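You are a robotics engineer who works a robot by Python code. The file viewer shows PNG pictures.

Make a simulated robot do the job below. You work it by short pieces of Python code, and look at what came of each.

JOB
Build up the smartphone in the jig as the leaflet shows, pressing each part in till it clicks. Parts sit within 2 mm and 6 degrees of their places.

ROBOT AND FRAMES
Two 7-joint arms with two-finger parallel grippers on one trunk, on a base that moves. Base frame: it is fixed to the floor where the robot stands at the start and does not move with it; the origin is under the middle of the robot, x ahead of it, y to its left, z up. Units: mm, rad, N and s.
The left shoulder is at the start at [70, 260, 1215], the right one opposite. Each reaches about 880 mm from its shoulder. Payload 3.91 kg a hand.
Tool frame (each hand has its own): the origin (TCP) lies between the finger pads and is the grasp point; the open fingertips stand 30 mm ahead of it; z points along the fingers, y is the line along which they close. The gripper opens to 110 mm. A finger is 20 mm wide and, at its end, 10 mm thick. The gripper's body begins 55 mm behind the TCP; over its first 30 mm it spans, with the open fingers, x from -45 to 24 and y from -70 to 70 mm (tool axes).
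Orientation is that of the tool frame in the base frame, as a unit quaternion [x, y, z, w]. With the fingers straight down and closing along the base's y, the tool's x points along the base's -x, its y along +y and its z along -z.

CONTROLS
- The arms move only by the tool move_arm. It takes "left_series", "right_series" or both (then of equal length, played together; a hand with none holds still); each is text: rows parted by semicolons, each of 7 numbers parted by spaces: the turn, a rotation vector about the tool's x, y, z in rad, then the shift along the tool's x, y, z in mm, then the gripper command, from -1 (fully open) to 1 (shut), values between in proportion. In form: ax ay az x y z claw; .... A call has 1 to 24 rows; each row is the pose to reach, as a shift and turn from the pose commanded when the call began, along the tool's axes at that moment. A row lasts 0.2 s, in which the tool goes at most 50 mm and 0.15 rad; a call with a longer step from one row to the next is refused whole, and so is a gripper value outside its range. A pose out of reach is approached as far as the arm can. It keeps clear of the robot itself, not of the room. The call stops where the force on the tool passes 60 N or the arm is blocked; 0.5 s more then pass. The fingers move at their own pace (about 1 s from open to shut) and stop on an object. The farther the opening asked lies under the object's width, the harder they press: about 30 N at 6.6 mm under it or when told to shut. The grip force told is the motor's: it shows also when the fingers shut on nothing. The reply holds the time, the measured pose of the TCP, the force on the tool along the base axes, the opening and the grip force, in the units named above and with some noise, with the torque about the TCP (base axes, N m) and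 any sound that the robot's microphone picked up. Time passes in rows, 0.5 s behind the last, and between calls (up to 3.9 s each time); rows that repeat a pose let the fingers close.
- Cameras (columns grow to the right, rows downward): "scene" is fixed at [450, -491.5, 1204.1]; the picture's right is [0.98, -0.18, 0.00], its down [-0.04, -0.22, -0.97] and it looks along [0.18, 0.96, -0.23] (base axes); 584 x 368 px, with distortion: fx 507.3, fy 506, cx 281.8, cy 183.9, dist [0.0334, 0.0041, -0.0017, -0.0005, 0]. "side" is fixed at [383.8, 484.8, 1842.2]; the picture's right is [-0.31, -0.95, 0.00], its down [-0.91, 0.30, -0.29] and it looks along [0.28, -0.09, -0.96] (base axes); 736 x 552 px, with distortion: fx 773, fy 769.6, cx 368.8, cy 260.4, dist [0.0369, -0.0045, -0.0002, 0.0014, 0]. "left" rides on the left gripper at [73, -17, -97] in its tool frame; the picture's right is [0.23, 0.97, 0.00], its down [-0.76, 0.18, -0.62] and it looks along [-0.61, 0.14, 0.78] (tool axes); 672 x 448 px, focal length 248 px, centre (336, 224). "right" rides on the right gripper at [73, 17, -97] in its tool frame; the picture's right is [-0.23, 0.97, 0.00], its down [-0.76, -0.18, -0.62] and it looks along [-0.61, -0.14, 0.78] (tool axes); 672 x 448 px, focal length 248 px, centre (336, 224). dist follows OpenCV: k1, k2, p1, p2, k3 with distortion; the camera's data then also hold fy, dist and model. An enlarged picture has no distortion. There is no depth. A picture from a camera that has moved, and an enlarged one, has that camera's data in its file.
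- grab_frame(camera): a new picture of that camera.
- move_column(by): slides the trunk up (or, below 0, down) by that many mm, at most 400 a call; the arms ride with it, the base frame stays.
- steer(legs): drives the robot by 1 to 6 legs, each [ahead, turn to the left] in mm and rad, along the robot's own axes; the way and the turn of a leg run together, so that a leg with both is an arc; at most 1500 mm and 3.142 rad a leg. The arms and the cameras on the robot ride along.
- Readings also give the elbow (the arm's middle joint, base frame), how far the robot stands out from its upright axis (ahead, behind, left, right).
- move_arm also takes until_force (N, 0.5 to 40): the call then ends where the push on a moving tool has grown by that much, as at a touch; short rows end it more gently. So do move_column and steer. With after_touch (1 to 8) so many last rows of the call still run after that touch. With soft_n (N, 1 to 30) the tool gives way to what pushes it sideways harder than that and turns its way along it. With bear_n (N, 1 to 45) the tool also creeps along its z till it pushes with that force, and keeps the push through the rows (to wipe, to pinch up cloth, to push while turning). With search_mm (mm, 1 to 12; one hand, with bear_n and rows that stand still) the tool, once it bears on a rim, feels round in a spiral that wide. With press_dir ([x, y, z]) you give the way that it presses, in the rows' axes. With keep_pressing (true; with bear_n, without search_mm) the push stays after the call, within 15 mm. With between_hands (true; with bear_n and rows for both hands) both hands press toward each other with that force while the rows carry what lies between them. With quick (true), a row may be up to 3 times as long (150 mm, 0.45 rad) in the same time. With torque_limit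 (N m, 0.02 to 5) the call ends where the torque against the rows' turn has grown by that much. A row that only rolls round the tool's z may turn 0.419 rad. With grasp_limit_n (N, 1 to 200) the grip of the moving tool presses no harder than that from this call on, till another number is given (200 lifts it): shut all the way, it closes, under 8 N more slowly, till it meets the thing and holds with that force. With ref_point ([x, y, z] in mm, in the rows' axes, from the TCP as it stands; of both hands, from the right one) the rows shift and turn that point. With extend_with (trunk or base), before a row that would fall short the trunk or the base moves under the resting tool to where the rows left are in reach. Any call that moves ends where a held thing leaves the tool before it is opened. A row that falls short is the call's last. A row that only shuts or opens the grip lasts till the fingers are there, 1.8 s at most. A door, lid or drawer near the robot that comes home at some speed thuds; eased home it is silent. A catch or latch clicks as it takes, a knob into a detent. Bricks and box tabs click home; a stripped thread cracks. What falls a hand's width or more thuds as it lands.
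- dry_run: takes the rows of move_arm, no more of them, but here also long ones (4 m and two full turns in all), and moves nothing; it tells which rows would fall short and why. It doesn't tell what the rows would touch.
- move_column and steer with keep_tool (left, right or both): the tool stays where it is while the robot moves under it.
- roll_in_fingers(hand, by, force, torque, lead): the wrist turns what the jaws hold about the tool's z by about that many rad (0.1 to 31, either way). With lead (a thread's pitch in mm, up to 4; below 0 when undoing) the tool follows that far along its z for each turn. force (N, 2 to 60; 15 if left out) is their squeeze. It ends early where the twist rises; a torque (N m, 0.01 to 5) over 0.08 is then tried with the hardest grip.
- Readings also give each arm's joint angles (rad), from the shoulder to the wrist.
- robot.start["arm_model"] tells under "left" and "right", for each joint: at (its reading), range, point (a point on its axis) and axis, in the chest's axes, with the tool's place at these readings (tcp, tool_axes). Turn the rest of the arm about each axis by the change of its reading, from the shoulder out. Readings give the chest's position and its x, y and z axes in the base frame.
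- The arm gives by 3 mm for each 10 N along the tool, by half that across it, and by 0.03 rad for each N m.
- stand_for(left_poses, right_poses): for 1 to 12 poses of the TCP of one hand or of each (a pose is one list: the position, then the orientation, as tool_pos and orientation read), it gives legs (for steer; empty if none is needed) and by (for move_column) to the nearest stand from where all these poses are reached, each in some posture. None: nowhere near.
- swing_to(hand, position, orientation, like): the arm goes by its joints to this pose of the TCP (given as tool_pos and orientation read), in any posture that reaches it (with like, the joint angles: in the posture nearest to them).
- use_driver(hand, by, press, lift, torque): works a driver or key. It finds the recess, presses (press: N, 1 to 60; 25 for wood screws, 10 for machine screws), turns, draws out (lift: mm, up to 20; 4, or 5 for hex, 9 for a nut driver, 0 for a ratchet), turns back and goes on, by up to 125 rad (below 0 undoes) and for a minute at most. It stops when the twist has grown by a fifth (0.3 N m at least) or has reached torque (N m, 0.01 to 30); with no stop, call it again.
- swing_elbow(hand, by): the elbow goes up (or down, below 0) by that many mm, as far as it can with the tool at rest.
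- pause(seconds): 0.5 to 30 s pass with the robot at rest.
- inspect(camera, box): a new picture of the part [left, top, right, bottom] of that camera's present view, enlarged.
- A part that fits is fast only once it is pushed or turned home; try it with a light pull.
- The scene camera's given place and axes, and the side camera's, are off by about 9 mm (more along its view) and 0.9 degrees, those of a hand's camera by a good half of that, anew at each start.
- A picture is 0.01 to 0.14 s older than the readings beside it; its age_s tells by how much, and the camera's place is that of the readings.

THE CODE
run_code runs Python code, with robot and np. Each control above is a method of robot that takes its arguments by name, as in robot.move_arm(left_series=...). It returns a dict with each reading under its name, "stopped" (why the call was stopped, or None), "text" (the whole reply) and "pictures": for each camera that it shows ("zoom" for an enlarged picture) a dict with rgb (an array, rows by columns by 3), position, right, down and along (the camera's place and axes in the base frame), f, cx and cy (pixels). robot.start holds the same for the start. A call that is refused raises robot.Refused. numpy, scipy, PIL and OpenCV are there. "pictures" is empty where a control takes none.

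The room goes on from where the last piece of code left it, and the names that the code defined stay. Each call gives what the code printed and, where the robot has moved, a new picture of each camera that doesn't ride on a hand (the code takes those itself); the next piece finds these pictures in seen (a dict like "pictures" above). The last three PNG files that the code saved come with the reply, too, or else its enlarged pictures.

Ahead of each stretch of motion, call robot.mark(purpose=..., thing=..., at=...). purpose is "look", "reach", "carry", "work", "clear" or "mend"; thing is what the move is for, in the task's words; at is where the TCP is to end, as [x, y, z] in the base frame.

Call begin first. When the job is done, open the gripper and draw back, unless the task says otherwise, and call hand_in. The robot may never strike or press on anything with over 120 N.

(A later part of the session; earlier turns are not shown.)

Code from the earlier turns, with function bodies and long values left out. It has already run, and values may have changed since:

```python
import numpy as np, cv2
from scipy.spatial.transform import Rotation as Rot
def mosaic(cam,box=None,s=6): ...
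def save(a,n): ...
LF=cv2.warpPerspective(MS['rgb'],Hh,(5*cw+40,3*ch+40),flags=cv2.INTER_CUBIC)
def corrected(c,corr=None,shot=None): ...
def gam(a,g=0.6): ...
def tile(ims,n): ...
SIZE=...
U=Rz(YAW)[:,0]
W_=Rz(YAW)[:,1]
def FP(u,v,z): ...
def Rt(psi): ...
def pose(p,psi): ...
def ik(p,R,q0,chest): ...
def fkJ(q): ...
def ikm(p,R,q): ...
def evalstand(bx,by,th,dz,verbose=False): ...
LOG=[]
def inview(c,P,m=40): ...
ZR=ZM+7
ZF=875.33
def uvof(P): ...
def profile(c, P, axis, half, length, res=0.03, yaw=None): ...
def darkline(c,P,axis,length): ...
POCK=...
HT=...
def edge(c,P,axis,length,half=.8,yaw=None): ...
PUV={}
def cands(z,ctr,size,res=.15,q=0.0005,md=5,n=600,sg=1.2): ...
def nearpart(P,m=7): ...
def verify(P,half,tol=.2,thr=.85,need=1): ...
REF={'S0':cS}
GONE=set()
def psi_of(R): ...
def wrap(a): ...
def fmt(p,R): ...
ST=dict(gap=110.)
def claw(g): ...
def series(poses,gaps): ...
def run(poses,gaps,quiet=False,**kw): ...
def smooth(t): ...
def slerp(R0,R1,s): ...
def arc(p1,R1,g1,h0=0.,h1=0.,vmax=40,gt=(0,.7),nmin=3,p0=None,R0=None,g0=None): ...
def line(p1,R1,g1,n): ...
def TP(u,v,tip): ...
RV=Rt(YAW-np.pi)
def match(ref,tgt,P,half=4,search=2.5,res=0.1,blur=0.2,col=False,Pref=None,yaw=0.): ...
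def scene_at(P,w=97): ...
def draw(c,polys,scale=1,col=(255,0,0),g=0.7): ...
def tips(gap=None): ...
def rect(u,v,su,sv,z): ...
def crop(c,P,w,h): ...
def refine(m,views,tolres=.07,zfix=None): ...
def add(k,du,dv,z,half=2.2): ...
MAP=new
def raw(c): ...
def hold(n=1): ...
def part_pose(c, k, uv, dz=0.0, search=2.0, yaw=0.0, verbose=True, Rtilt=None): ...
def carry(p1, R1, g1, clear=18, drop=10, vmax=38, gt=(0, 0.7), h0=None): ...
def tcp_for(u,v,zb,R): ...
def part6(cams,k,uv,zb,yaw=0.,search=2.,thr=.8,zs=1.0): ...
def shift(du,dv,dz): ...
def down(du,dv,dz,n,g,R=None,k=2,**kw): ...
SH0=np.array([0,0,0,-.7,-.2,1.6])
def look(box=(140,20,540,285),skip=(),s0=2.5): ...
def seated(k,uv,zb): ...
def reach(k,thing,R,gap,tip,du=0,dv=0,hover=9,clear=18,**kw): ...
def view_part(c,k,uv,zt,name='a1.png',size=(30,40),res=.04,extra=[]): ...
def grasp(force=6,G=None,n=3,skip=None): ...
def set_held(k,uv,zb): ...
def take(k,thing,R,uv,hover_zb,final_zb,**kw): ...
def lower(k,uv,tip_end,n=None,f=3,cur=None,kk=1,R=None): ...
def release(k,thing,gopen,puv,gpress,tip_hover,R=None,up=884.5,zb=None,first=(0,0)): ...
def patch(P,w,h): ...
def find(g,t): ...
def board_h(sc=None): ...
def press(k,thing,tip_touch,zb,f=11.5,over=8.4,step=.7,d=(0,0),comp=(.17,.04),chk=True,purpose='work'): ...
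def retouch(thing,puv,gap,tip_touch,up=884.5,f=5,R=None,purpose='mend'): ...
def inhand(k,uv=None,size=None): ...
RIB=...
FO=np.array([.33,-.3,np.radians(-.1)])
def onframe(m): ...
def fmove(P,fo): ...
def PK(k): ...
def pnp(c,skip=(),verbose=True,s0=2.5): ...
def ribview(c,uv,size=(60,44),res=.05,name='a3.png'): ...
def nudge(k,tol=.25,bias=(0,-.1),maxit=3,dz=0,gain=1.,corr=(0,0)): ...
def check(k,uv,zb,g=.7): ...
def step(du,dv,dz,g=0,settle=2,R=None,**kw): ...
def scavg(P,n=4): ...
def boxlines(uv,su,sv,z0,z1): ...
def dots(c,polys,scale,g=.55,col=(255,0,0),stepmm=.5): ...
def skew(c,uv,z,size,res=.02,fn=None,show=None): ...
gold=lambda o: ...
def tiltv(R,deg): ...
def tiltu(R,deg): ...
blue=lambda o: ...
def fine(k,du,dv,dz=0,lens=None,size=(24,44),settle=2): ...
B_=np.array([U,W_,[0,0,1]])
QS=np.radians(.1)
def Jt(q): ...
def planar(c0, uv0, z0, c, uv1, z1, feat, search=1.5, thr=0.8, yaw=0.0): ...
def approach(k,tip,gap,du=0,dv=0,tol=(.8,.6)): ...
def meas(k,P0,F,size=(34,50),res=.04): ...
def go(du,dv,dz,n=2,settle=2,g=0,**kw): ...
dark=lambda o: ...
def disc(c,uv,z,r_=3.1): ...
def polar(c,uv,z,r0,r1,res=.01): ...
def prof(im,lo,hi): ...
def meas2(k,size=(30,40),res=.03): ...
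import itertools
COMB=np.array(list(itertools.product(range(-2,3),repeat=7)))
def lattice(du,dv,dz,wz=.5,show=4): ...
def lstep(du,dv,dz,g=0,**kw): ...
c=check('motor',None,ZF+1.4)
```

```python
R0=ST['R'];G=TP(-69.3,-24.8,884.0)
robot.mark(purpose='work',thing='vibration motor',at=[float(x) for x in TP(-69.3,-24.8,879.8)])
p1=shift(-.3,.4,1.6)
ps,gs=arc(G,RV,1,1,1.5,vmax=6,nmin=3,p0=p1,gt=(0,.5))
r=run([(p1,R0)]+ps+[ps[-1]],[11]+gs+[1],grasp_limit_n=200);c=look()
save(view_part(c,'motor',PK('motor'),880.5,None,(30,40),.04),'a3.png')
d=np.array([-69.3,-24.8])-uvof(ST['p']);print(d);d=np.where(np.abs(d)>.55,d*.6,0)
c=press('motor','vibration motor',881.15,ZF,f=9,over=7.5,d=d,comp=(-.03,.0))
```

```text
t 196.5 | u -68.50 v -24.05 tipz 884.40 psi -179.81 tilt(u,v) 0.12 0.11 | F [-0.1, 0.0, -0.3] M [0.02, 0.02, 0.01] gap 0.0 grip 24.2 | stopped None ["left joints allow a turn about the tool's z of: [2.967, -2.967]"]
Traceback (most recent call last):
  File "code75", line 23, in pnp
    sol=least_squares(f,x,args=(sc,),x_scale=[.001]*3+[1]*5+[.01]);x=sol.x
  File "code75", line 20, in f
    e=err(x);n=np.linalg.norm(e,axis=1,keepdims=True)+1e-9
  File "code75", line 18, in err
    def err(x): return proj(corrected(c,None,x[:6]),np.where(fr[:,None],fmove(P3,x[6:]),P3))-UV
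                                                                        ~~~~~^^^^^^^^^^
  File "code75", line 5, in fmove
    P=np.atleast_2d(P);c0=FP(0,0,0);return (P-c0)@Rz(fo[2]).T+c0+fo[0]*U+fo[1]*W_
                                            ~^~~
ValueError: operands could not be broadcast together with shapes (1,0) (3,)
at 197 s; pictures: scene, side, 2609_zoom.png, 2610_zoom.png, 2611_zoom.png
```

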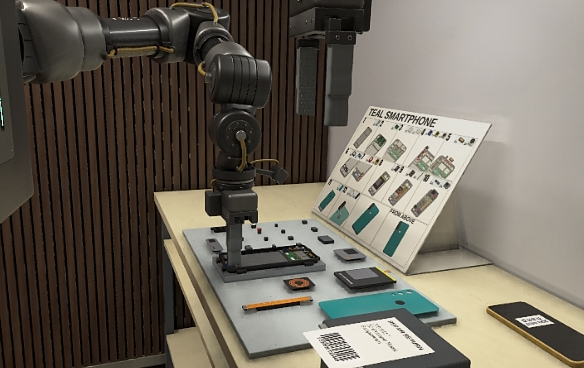

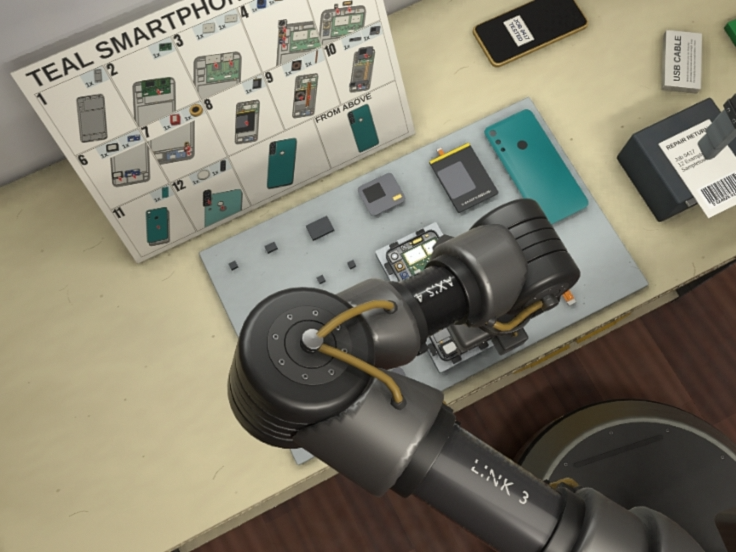

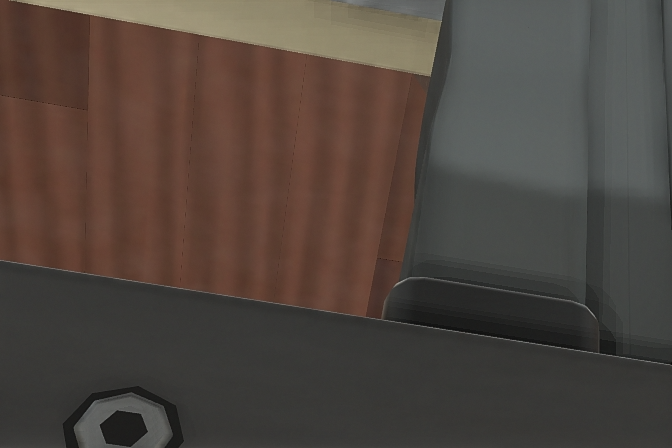

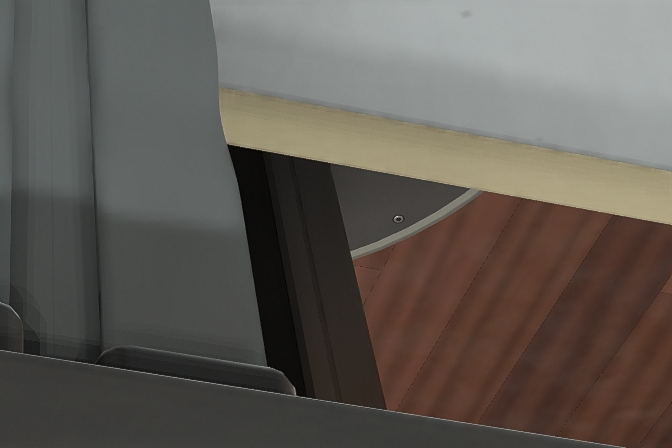

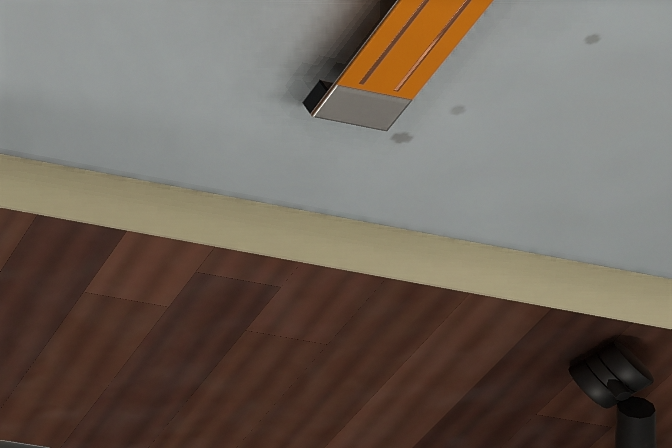

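```python
cm=mosaic('left',(140,20,540,285));cc=corrected(cm,None,SH0)
for m in MAP:
    if m['own'] in GONE: continue
    P=fmove(m['P'],FO)[0] if onframe(m) else m['P']
    if not inview(cc,P,30): continue
    d,s=match(REF[m['ref']],cc,P,m['half'],4.,Pref=m.get('Pref',m['P']))
    if d is not None and s>.75: print(m['own'],np.round(uvof(P),1),np.round([d@U,d@W_],2),round(s,2))
save(gam(cm['rgb'],.7)[::2,::2].copy(),'a1.png')
```

```text
mat [ -69.  -106.6] [-2.71 -0.31] 0.99
mat [ -63.9 -122.8] [-2.72 -0.43] 1.0
mat [ -34.4 -114.5] [-2.55 -0.34] 0.99
mat [ -73.2 -178.3] [-2.81 -0.73] 0.99
mat [-53.3 -65.6] [-2.63 -0.12] 1.0
mat [ -87.8 -169.1] [-2.89 -0.72] 0.99
mat [-90.3 -88.1] [-2.83 -0.24] 0.95
mat [-52.4 -54.1] [-2.55  0.03] 0.9
mat [-91.1  99.2] [-2.73  0.53] 0.96
mat [-83.4 -71.5] [-2.83 -0.13] 0.94
mat [-90.8  94.3] [-2.72  0.58] 0.98
mat [-83.  -78.5] [-2.85 -0.1 ] 0.96
mat [-103.8   92.2] [-2.82  0.53] 1.0
bc [-74.5  91.4] [-2.58  0.2 ] 0.84
frame [-59.9  32.2] [-2.57  0.29] 0.91
frame [-59.8   8. ] [-2.46  0.15] 0.92
frame [-59.5 -24.9] [-2.7  -0.01] 0.9
frame [-59.1 -35. ] [-2.64 -0.04] 0.96
frame [-55.8  31.2] [-2.52  0.39] 0.98
frame [-55.7 -32. ] [-2.68 -0.01] 0.96
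at 197 s; pictures: a1.png
```

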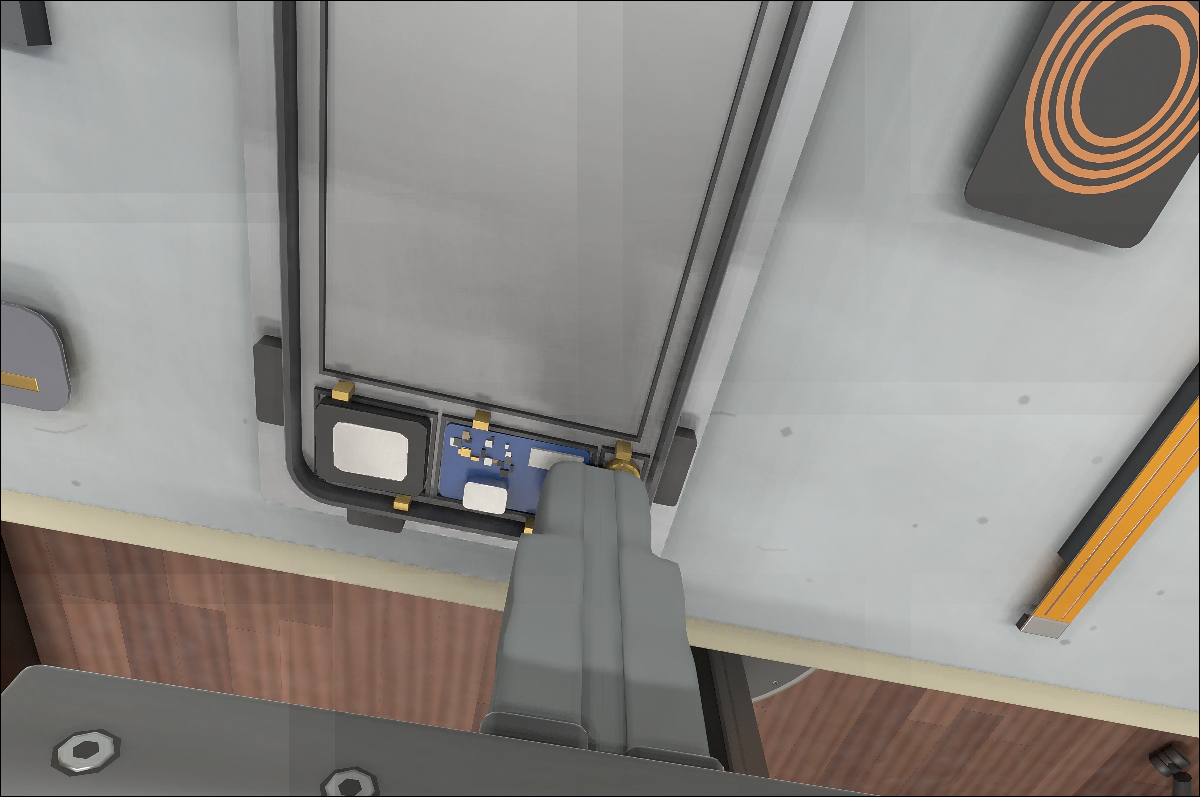

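```python
def look(box=(140,20,540,285),skip=(),s0=4.):
    c=pnp(mosaic('left',box),skip,s0=s0);ST['p'],ST['R']=c['tool'];ST['c']=c;return c
c=look()
save(view_part(c,'motor',PK('motor'),880.5,None,(30,40),.04),'a3.png')
d=np.array([-69.3,-24.8])-uvof(ST['p']);print(d)
if np.abs(d).max()<1.6:
    d=np.where(np.abs(d)>.55,d*.6,0)
    c=press('motor','vibration motor',881.15,ZF,f=9,over=7.5,d=d,comp=(-.03,.0))
```

```text
pnp n 19 / 21 {'mat': 13, 'frame': 6} rms 0.64 shot [ 1.05 -0.44  0.08  1.62 -0.07  1.05] FO [ 0.03 -0.34  0.09]
   u -68.74 v -24.87 tipz 884.89 psi -179.85 tilt(u,v) 0.02 0.14
[-0.56  0.07]
t 198.4 | u -69.68 v -23.15 tipz 878.70 psi -179.81 tilt(u,v) 0.11 -0.01 | F [0.5, 0.3, 0.2] M [-0.02, -0.01, -0.02] gap 0.0 grip 24.2 | stopped stopped in row 7 (left hand): the force on the tool changed by as much as was asked; the commanded pose now lies on the row's line, as far along as the tool got ["left joints allow a turn about the tool's z of: [2.967, -2.967]", 'heard: snap', "stopped in row 7 (left hand): the force on the tool changed by as much as was asked; the commanded pose now lies on the row's line, as far along as the tool got"]
HEARD ['heard: snap'] 12 rows
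pnp n 19 / 19 {'mat': 13, 'frame': 6} rms 0.65 shot [ 1.15  1.18 -0.17  0.4   0.54  1.71] FO [-0.29 -0.32  0.02]
   u -69.72 v -24.01 tipz 880.57 psi -179.82 tilt(u,v) 0.08 0.14
at 198 s; pictures: scene, side, a3.png, a1.png, a2.png
```

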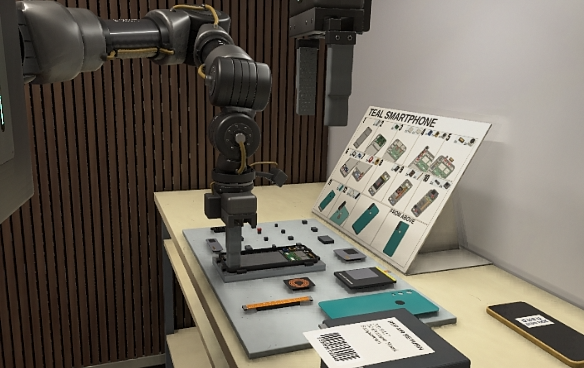

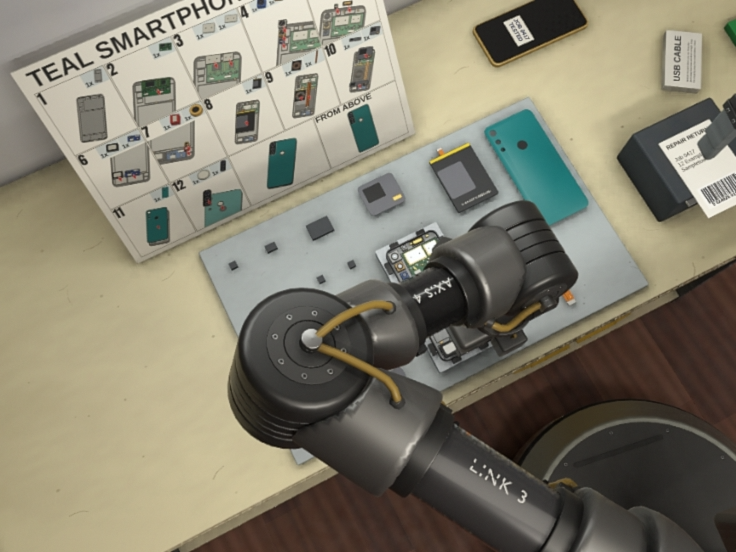

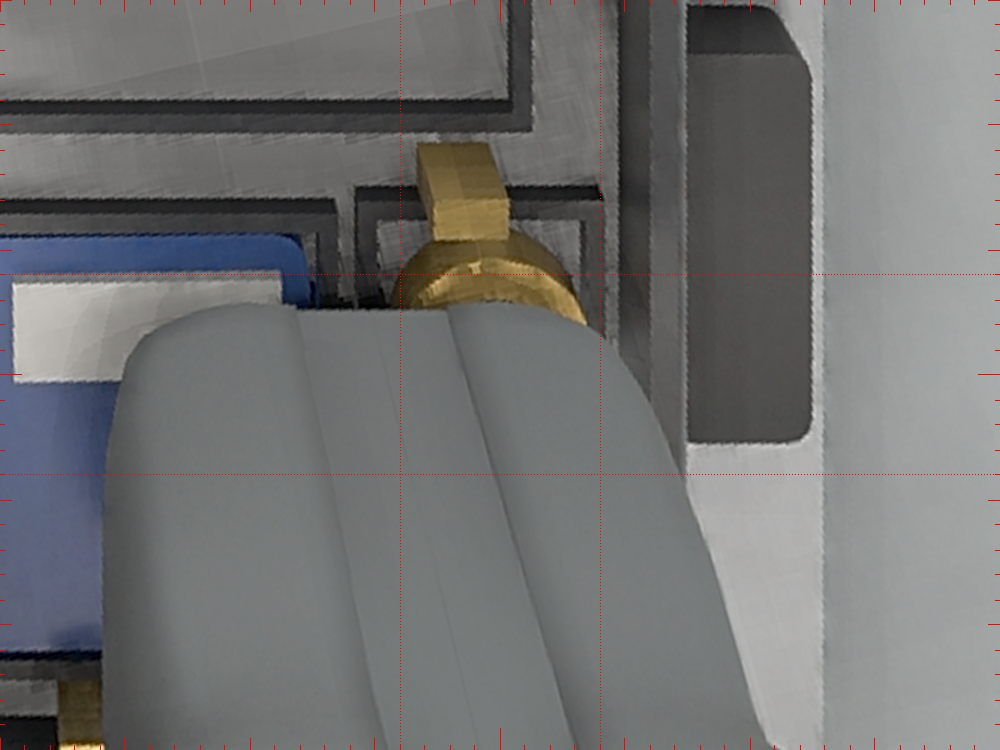

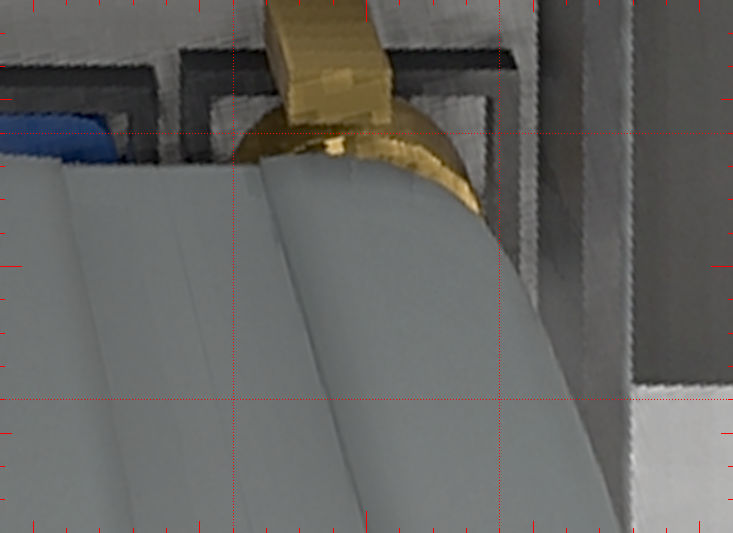

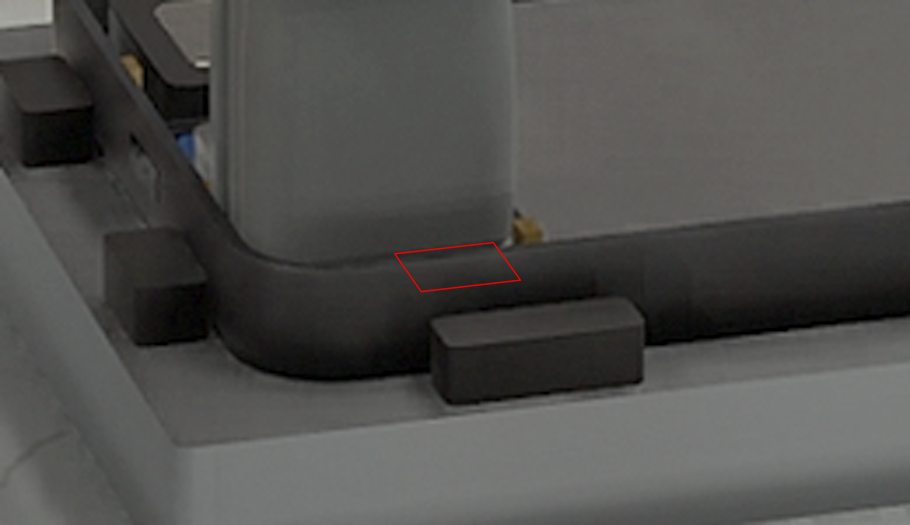

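```python
c=reach('red','red module',RV,13.5,ZR+3.5,du=-1,hover=7,clear=18)
c=approach('red',ZR+3.45,13.5,du=-1);C0=c
save(view_part(c,'red',PUV['red'],ZR+4,None,(22,26),.025),'a1.png')
sc=scavg(FP(*PK('motor'),ZF+2));save(dots(crop(sc,FP(*PK('motor'),ZF+2),200,120),[rect(*PK('motor'),8,8,ZF+3.1)],5),'a2.png')
```

```text
t 201.5 | u 37.84 v 180.20 tipz 876.00 psi -179.81 tilt(u,v) -0.37 -0.32 | F [0.1, 0.1, 0.1] M [-0.01, -0.03, -0.02] gap 13.1 grip 0.0 | stopped None ["left joints allow a turn about the tool's z of: [2.094, -3.84]"]
pnp n 14 / 15 {'mat': 14} rms 0.54 shot [ 1.03  0.37  1.97  0.79 -1.64  1.77] FO [-0.29 -0.32  0.02]
   u 38.20 v 178.39 tipz 877.10 psi -179.83 tilt(u,v) -0.19 -0.31
   want u 38.00 v 179.10 tipz 870.92 psi -180.00 tilt(u,v) 0.00 0.00
t 202.4 | u 37.74 v 180.22 tipz 868.60 psi -179.81 tilt(u,v) -0.37 -0.32 | F [-0.5, -0.3, 0.4] M [0.01, 0.01, -0.02] gap 13.1 grip 0.2 | stopped None ["left joints allow a turn about the tool's z of: [2.094, -3.84]"]
pnp n 15 / 16 {'mat': 15} rms 0.64 shot [ 0.8   0.44 -0.77 -0.11 -1.22  0.94] FO [-0.29 -0.32  0.02]
   u 37.95 v 177.98 tipz 869.95 psi -179.87 tilt(u,v) -0.17 -0.31
   want [ 38.  179.1] 870.87
at 202 s; pictures: scene, side, a1.png, a2.png
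```

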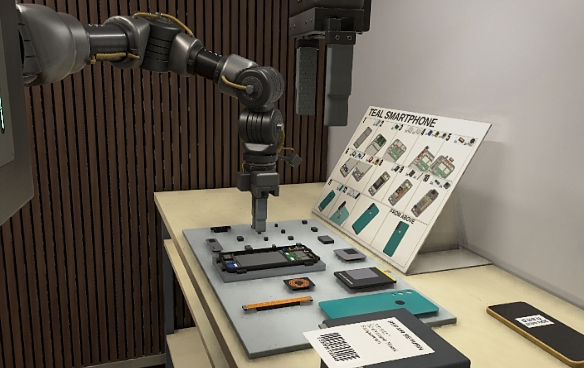

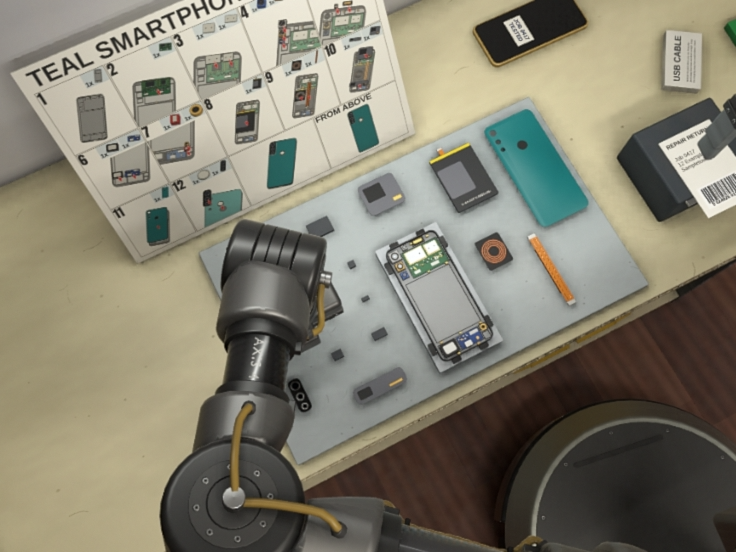

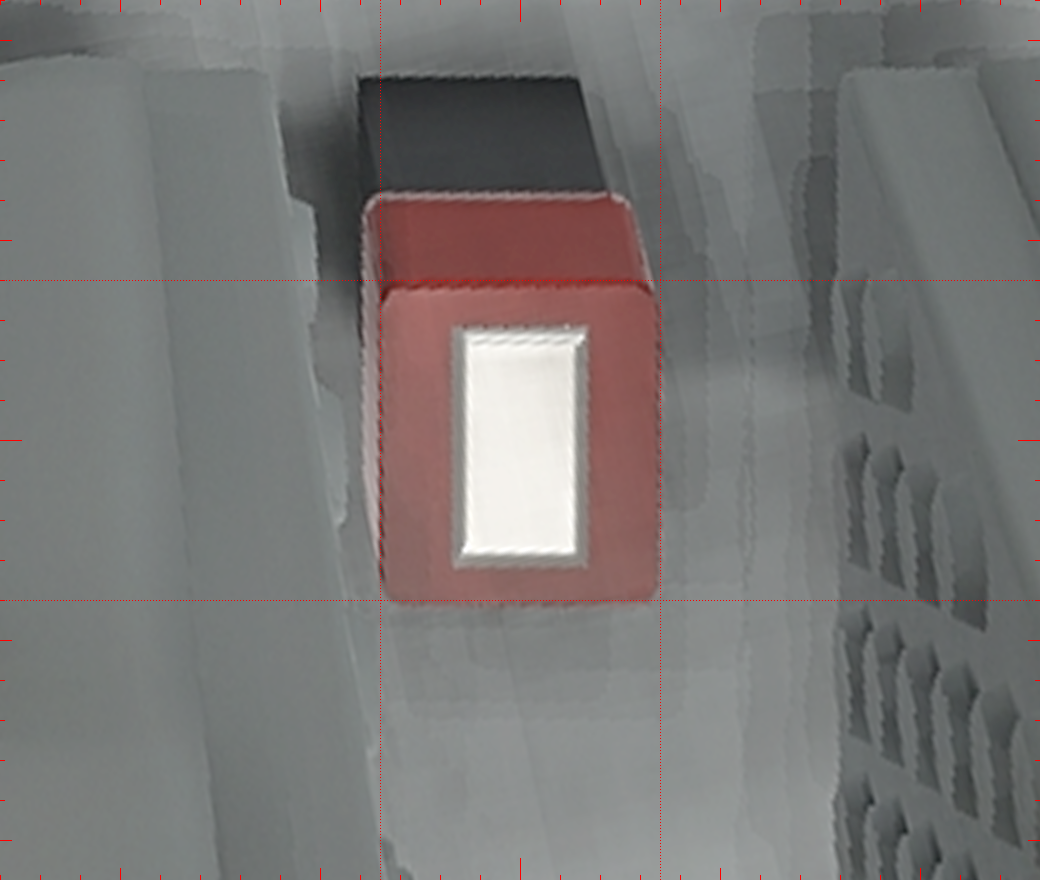

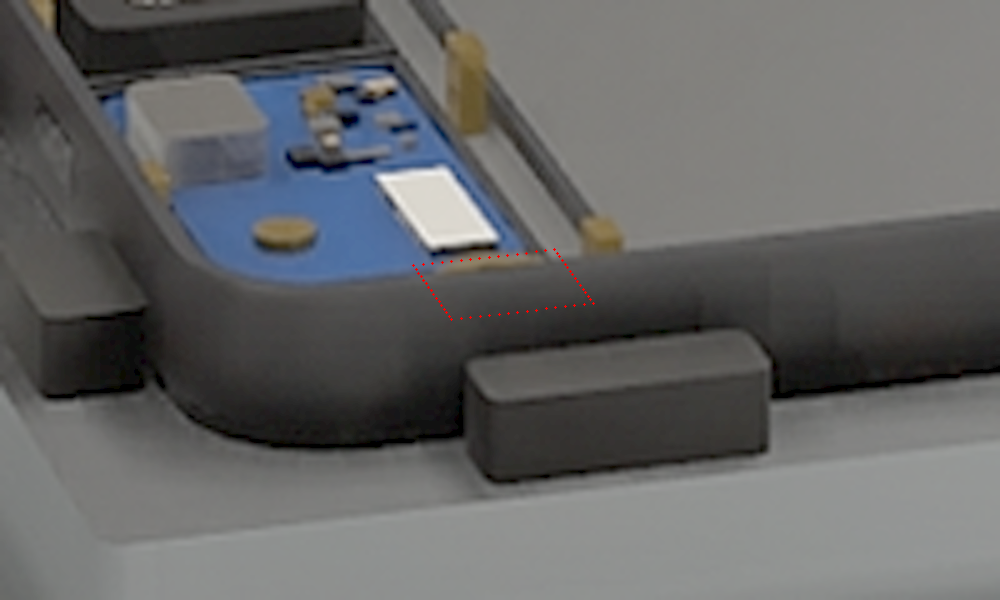

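```python
HT['red']=4.3;RED0=(39.0,179.1)
p=shift(0,.65,.5);r=run([(p,ST['R'])]*3,[13.5,13.5,0],grasp_limit_n=7);GONE.add('red');c=look()
FRED=[(2.8,-1.4,4.3,.9),(-2.8,-1.4,4.3,.9),(2.8,1.4,4.3,.9),(-2.8,1.4,4.3,.9),(0,-.8,4.3,2.4)]
t,th=planar(C0,RED0,ZR,c,RED0,ZR,FRED);set_held('red',t,ZR);HY=th-wrap(psi_of(ST['R'])-psi_of(RV));print(np.degrees(HY))
save(view_part(c,'red',RED0,ZR+4.3,None,(22,26),.025),'a1.png')
```

```text
t 204.2 | u 37.75 v 179.61 tipz 869.30 psi -179.81 tilt(u,v) -0.38 -0.43 | F [0.4, 0.3, -0.8] M [0.01, 0.01, 0.01] gap 6.4 grip 7.4 | stopped None ["left joints allow a turn about the tool's z of: [2.094, -3.84]"]
pnp n 16 / 16 {'mat': 16} rms 0.60 shot [ 0.42 -0.87 -1.12 -0.39 -1.36  2.11] FO [-0.29 -0.32  0.02]
   u 38.19 v 178.42 tipz 871.19 psi -179.88 tilt(u,v) -0.21 -0.36
planar n 5 / 5 centre [ 38.23 178.08] yaw 0.20 max res 0.21
held {'k': 'red', 'off': array([ 0.17,  0.13, 33.77])}
0.08607153847887845
at 204 s; pictures: scene, side, a1.png
```

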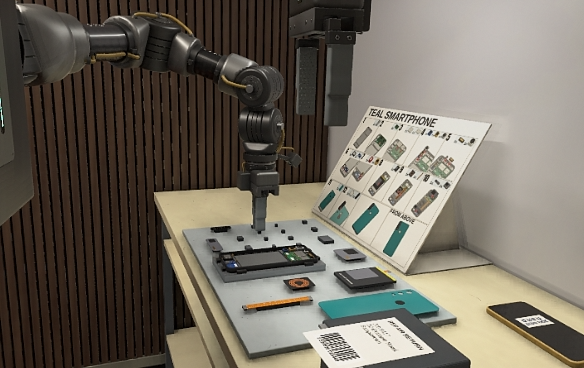

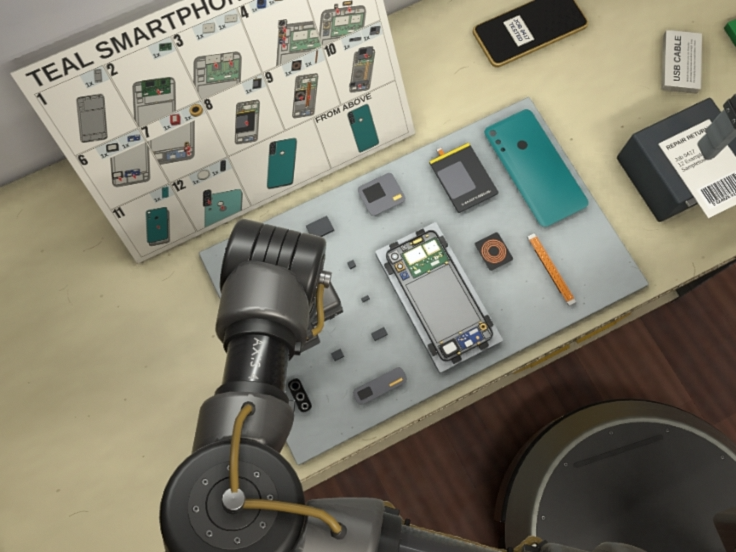

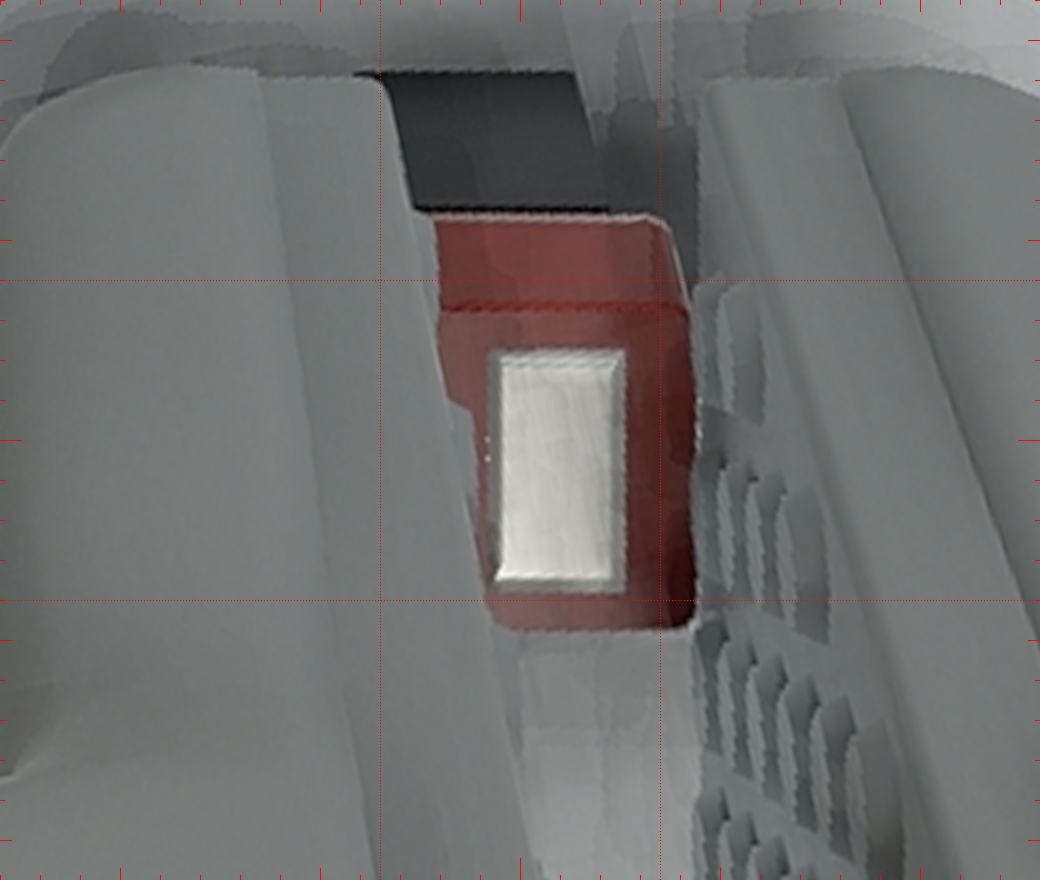

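```python
import inspect as _i
print(SIZE,HT,POCK,RIB,FRED,RED0)
print(np.shape(LF))
save(LF,'a1.png')
c=look()
print(fmt(ST['p'],ST['R']))
save(view_part(c,'red',(38.4,178.2),ZR+4.3,None,(20,26),.025),'a2.png')
save(gam(c['rgb'],.8) if 'rgb' in c else LF,'a3.png')
```

```text
{'camG': (13, 13), 'camY': (10, 10), 'camB': (8, 8), 'camF': (6, 6), 'ear': (6, 16), 'motor': (8, 8), 'red': (8, 7), 'fp': (12.6, 12.6), 'shB': (16, 24), 'shS': (14, 16), 'spk': (17, 22), 'sub': (17, 30), 'mb': (35.9, 51.3), 'tc': (46.8, 53.3), 'bat': (83.7, 61.8), 'coil': (43.8, 35.9), 'flex': (106, 11), 'bc': (21.3, 69.6), 'lens': (43.6, 16.8), 'back': (163, 74.8)} {'camG': 4.45, 'camY': 4.0, 'camB': 3.6, 'camF': 2.85, 'ear': 2.9, 'motor': 3.0, 'red': 4.3, 'fp': 1.4, 'shB': 1.4, 'shS': 1.4, 'spk': 4.0, 'sub': 0.9, 'mb': 0.9, 'tc': 0.8, 'bat': 4.4, 'coil': 0.6, 'flex': 0.4, 'bc': 0.8, 'lens': 1.6, 'back': 0.8} {'mb': (51.08, -8.3), 'camG': (68.97, 26.82), 'camY': (54.04, 26.82), 'camB': (41.08, 26.81), 'camF': (74.85, 9.89), 'ear': (74.85, -9.98), 'bat': (-13.17, 0.0), 'spk': (-68.95, 20.9), 'sub': (-68.95, -8.03), 'motor': (-63.92, -29.95), 'red': (-74.4, -29.45), 'shB': (59.15, 1.6), 'shS': (59.15, -22.25)} {'mb': (37.3, 52.7), 'camG': (14.4, 14.4), 'camY': (11.4, 11.4), 'camB': (9.4, 9.4), 'camF': (7.4, 7.4), 'ear': (7.4, 17.4), 'bat': (85.14, 63.22), 'spk': (18.4, 23.4), 'sub': (18.4, 31.35), 'motor': (9.4, 9.4), 'red': (9.4, 8.4)} [(2.8, -1.4, 4.3, 0.9), (-2.8, -1.4, 4.3, 0.9), (2.8, 1.4, 4.3, 0.9), (-2.8, 1.4, 4.3, 0.9), (0, -0.8, 4.3, 2.4)] (39.0, 179.1)
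(2200, 3140, 3)
pnp n 17 / 17 {'mat': 17} rms 0.58 shot [ 0.19 -1.08 -0.67 -0.44 -1.32  2.1 ] FO [-0.29 -0.32  0.02]
   u 38.17 v 178.42 tipz 871.17 psi -179.86 tilt(u,v) -0.20 -0.38
u 38.17 v 178.42 tipz 871.17 psi -179.86 tilt(u,v) -0.20 -0.38
at 204 s; pictures: a2.png
```

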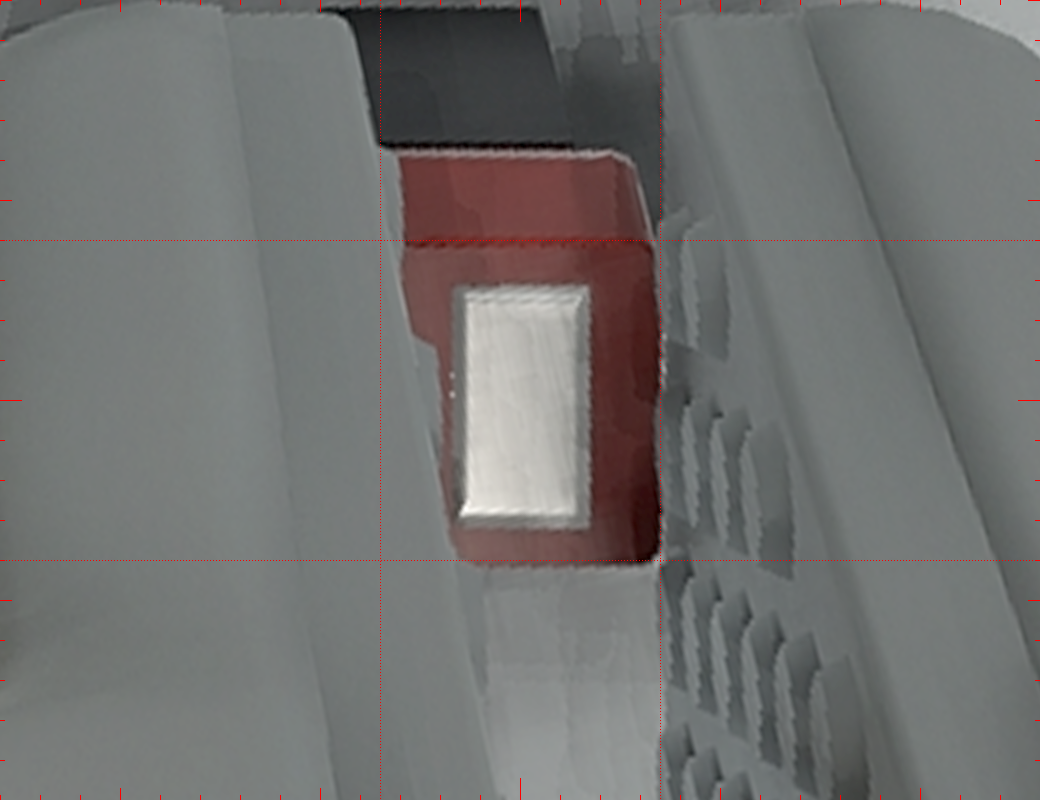

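```python
save(cv2.resize(LF,None,fx=.5,fy=.5,interpolation=cv2.INTER_AREA),'lf.png')
```

```text
at 204 s; pictures: lf.png
```

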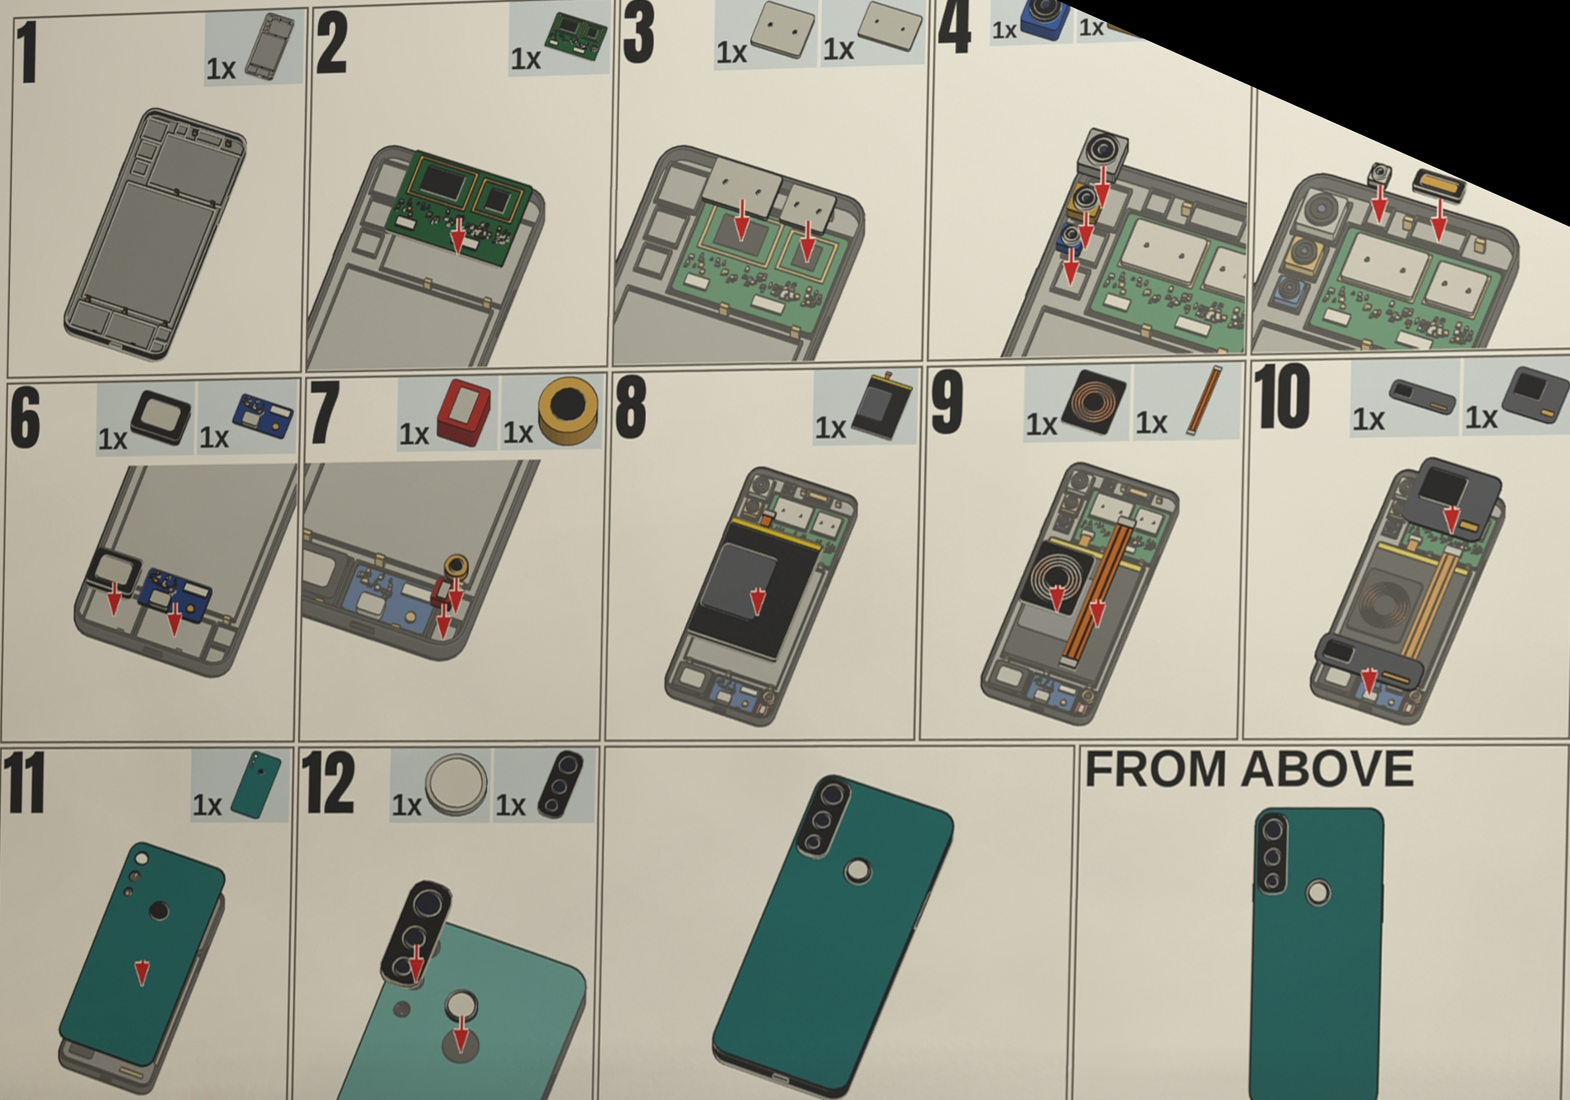

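```python
set_held('red',(38.3,178.2),ZR)
c=take('red','red part (step 7)',RV,PK('red'),882.5,ZF+1.5)
save(ribview(c,PK('red'),(30,40),.03,None),'a3.png')
```

```text
held {'k': 'red', 'off': array([ 0.24, -0.  , 33.75])}
t 207.7 | u -75.82 v -26.73 tipz 884.50 psi -179.93 tilt(u,v) -0.13 -0.22 | F [0.3, 0.0, -0.4] M [-0.02, 0.01, 0.01] gap 6.4 grip 7.1 | stopped None ["left joints allow a turn about the tool's z of: [2.967, -2.793]"]
pnp n 17 / 17 {'mat': 12, 'frame': 5} rms 0.58 shot [ 1.74  0.93 -1.33  0.12  0.25  2.02] FO [-0.38 -0.35  0.01]
   u -75.03 v -27.56 tipz 886.12 psi -179.89 tilt(u,v) -0.06 -0.10
   part by offset [-74.82 -27.61] zb 882.37 target [-74.68 -29.79]
   res 0.025 centre px 419.5 319.5
at 208 s; pictures: scene, side, a1.png, a2.png, a3.png
```

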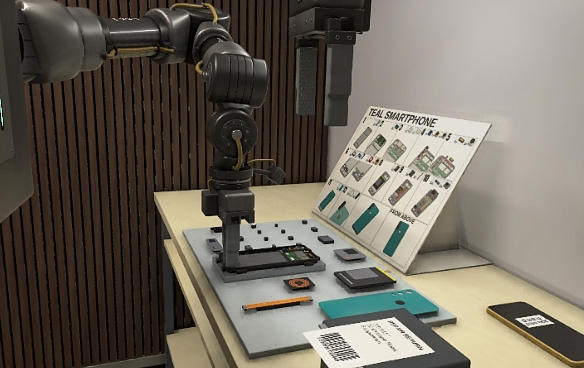

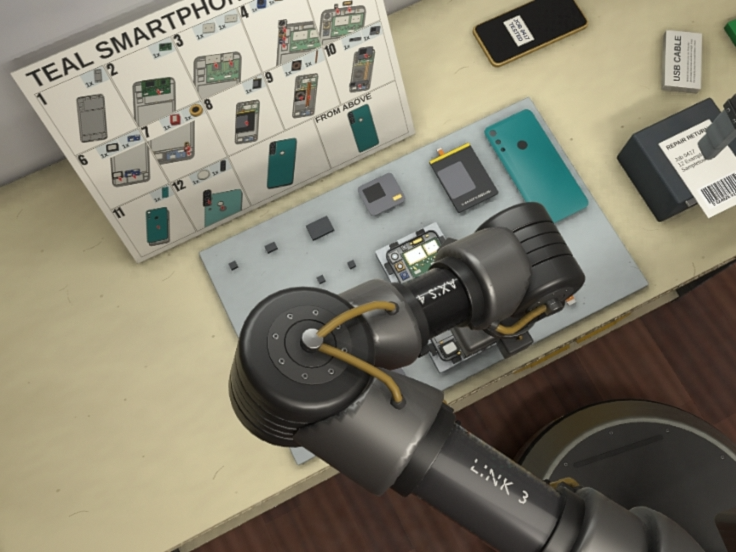

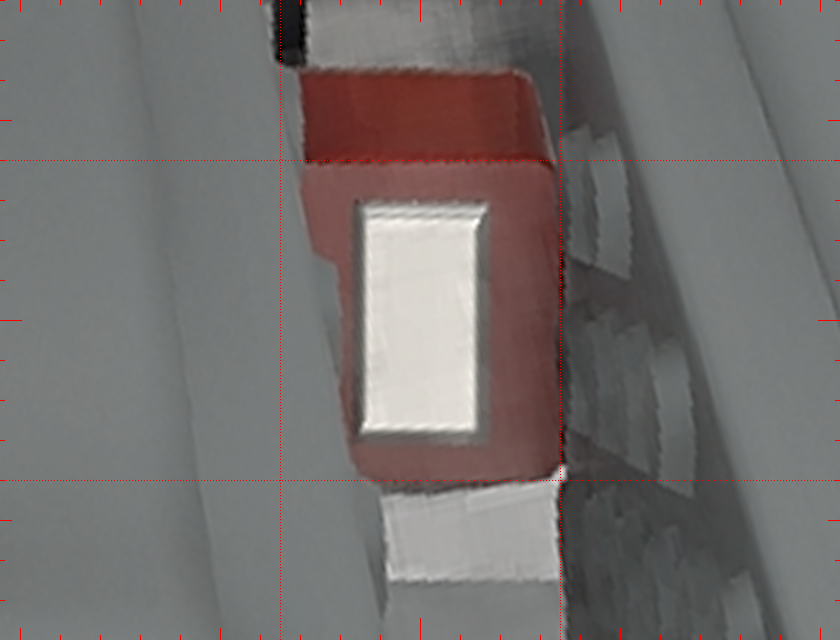

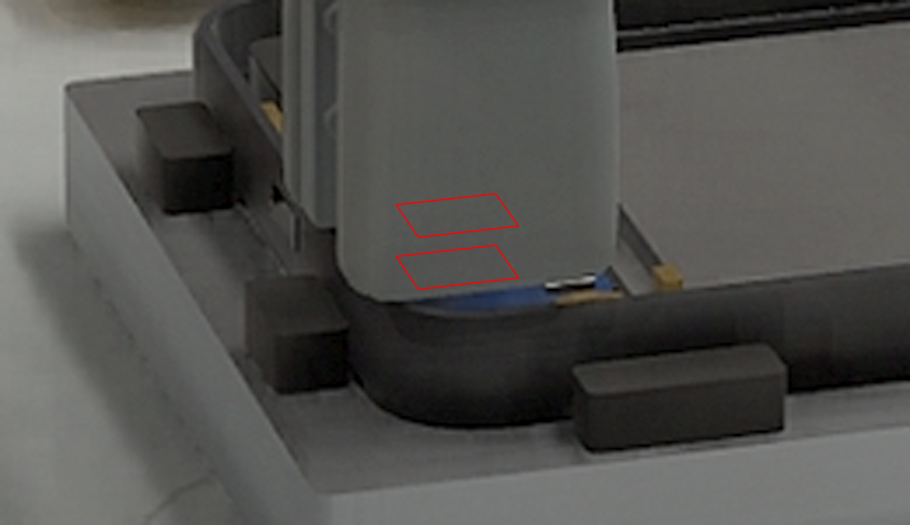

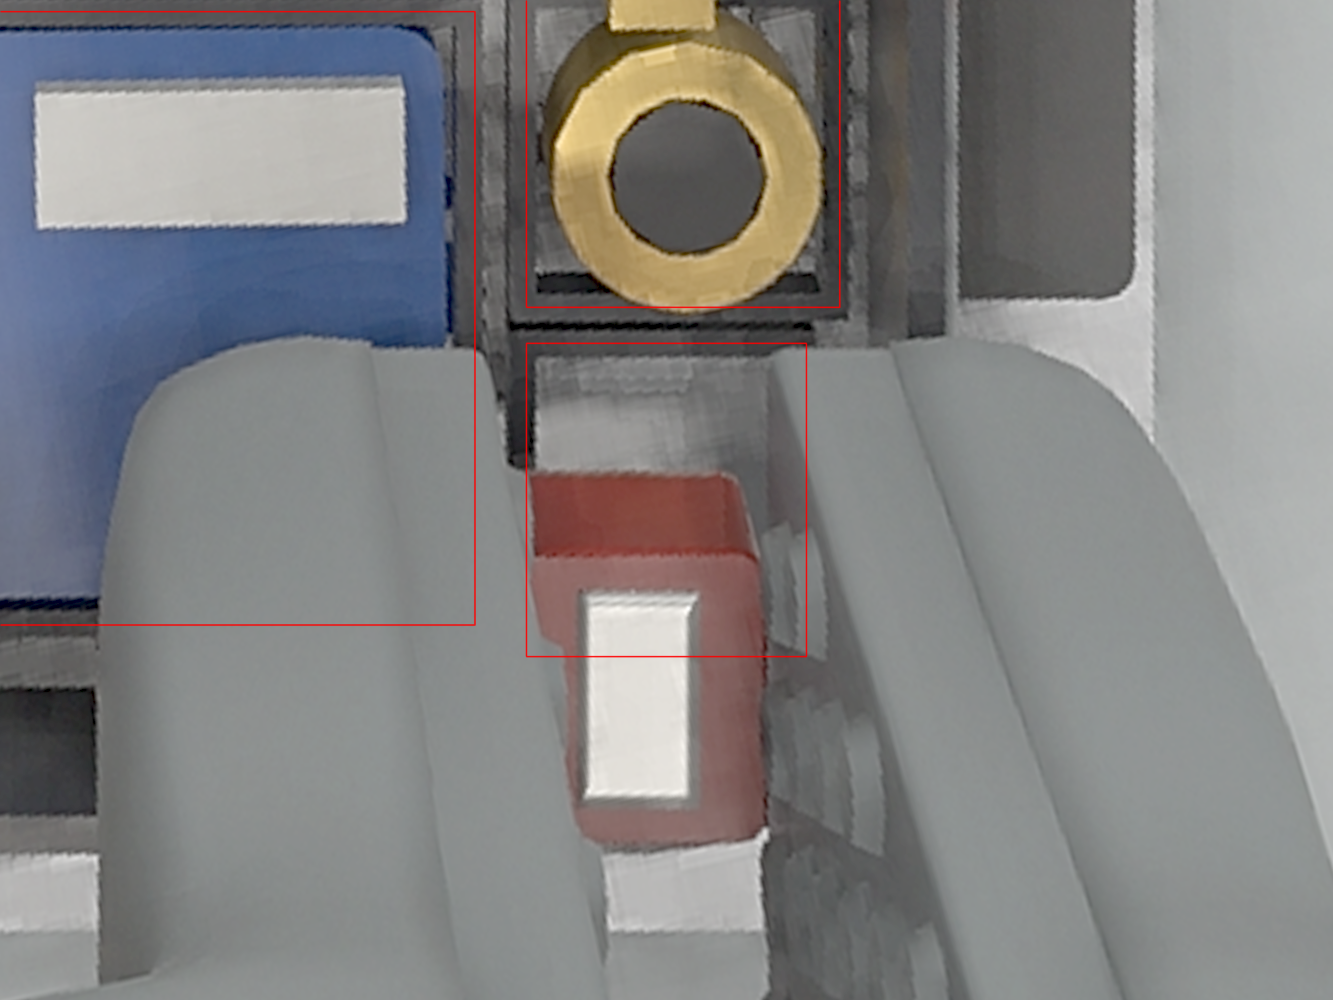

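```python
robot.mark(purpose='look',thing='red part (step 7)',at=[float(x) for x in TP(-74.7,-35.5,885)])
R=ST['R']
ps=[(shift(.15,-3.5,.8),R),(shift(.3,-7.5,.6),R)]+[(shift(.3,-7.5,.6-.45*(i+1)),R) for i in range(9)]
r=run(ps,[0]*len(ps),until_force=1.5)
c=inhand('red',PK('red'))
print(robot.pause(seconds=.5)['text'][:600]) if 0 else None
```

```text
t 209.8 | u -74.75 v -34.60 tipz 881.50 psi -179.93 tilt(u,v) -0.13 -0.22 | F [0.0, -0.3, 0.8] M [-0.02, -0.04, -0.02] gap 6.4 grip 7.5 | stopped stopped in row 8 (left hand): the force on the tool changed by as much as was asked; the commanded pose now lies on the row's line, as far along as the tool got ["left joints allow a turn about the tool's z of: [2.967, -2.793]", "stopped in row 8 (left hand): the force on the tool changed by as much as was asked; the commanded pose now lies on the row's line, as far along as the tool got"]
pnp n 16 / 17 {'mat': 10, 'frame': 6} rms 0.65 shot [-0.36 -0.33  0.53  0.02  0.22  0.97] FO [-0.38 -0.43  0.01]
   u -74.26 v -35.38 tipz 884.40 psi -179.87 tilt(u,v) -0.07 -0.12
   part by offset [-74.06 -35.45] zb 880.65 target [-74.78 -29.8 ]
   res 0.025 centre px 419.5 319.5
at 210 s; pictures: scene, side, a1.png, a2.png
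```

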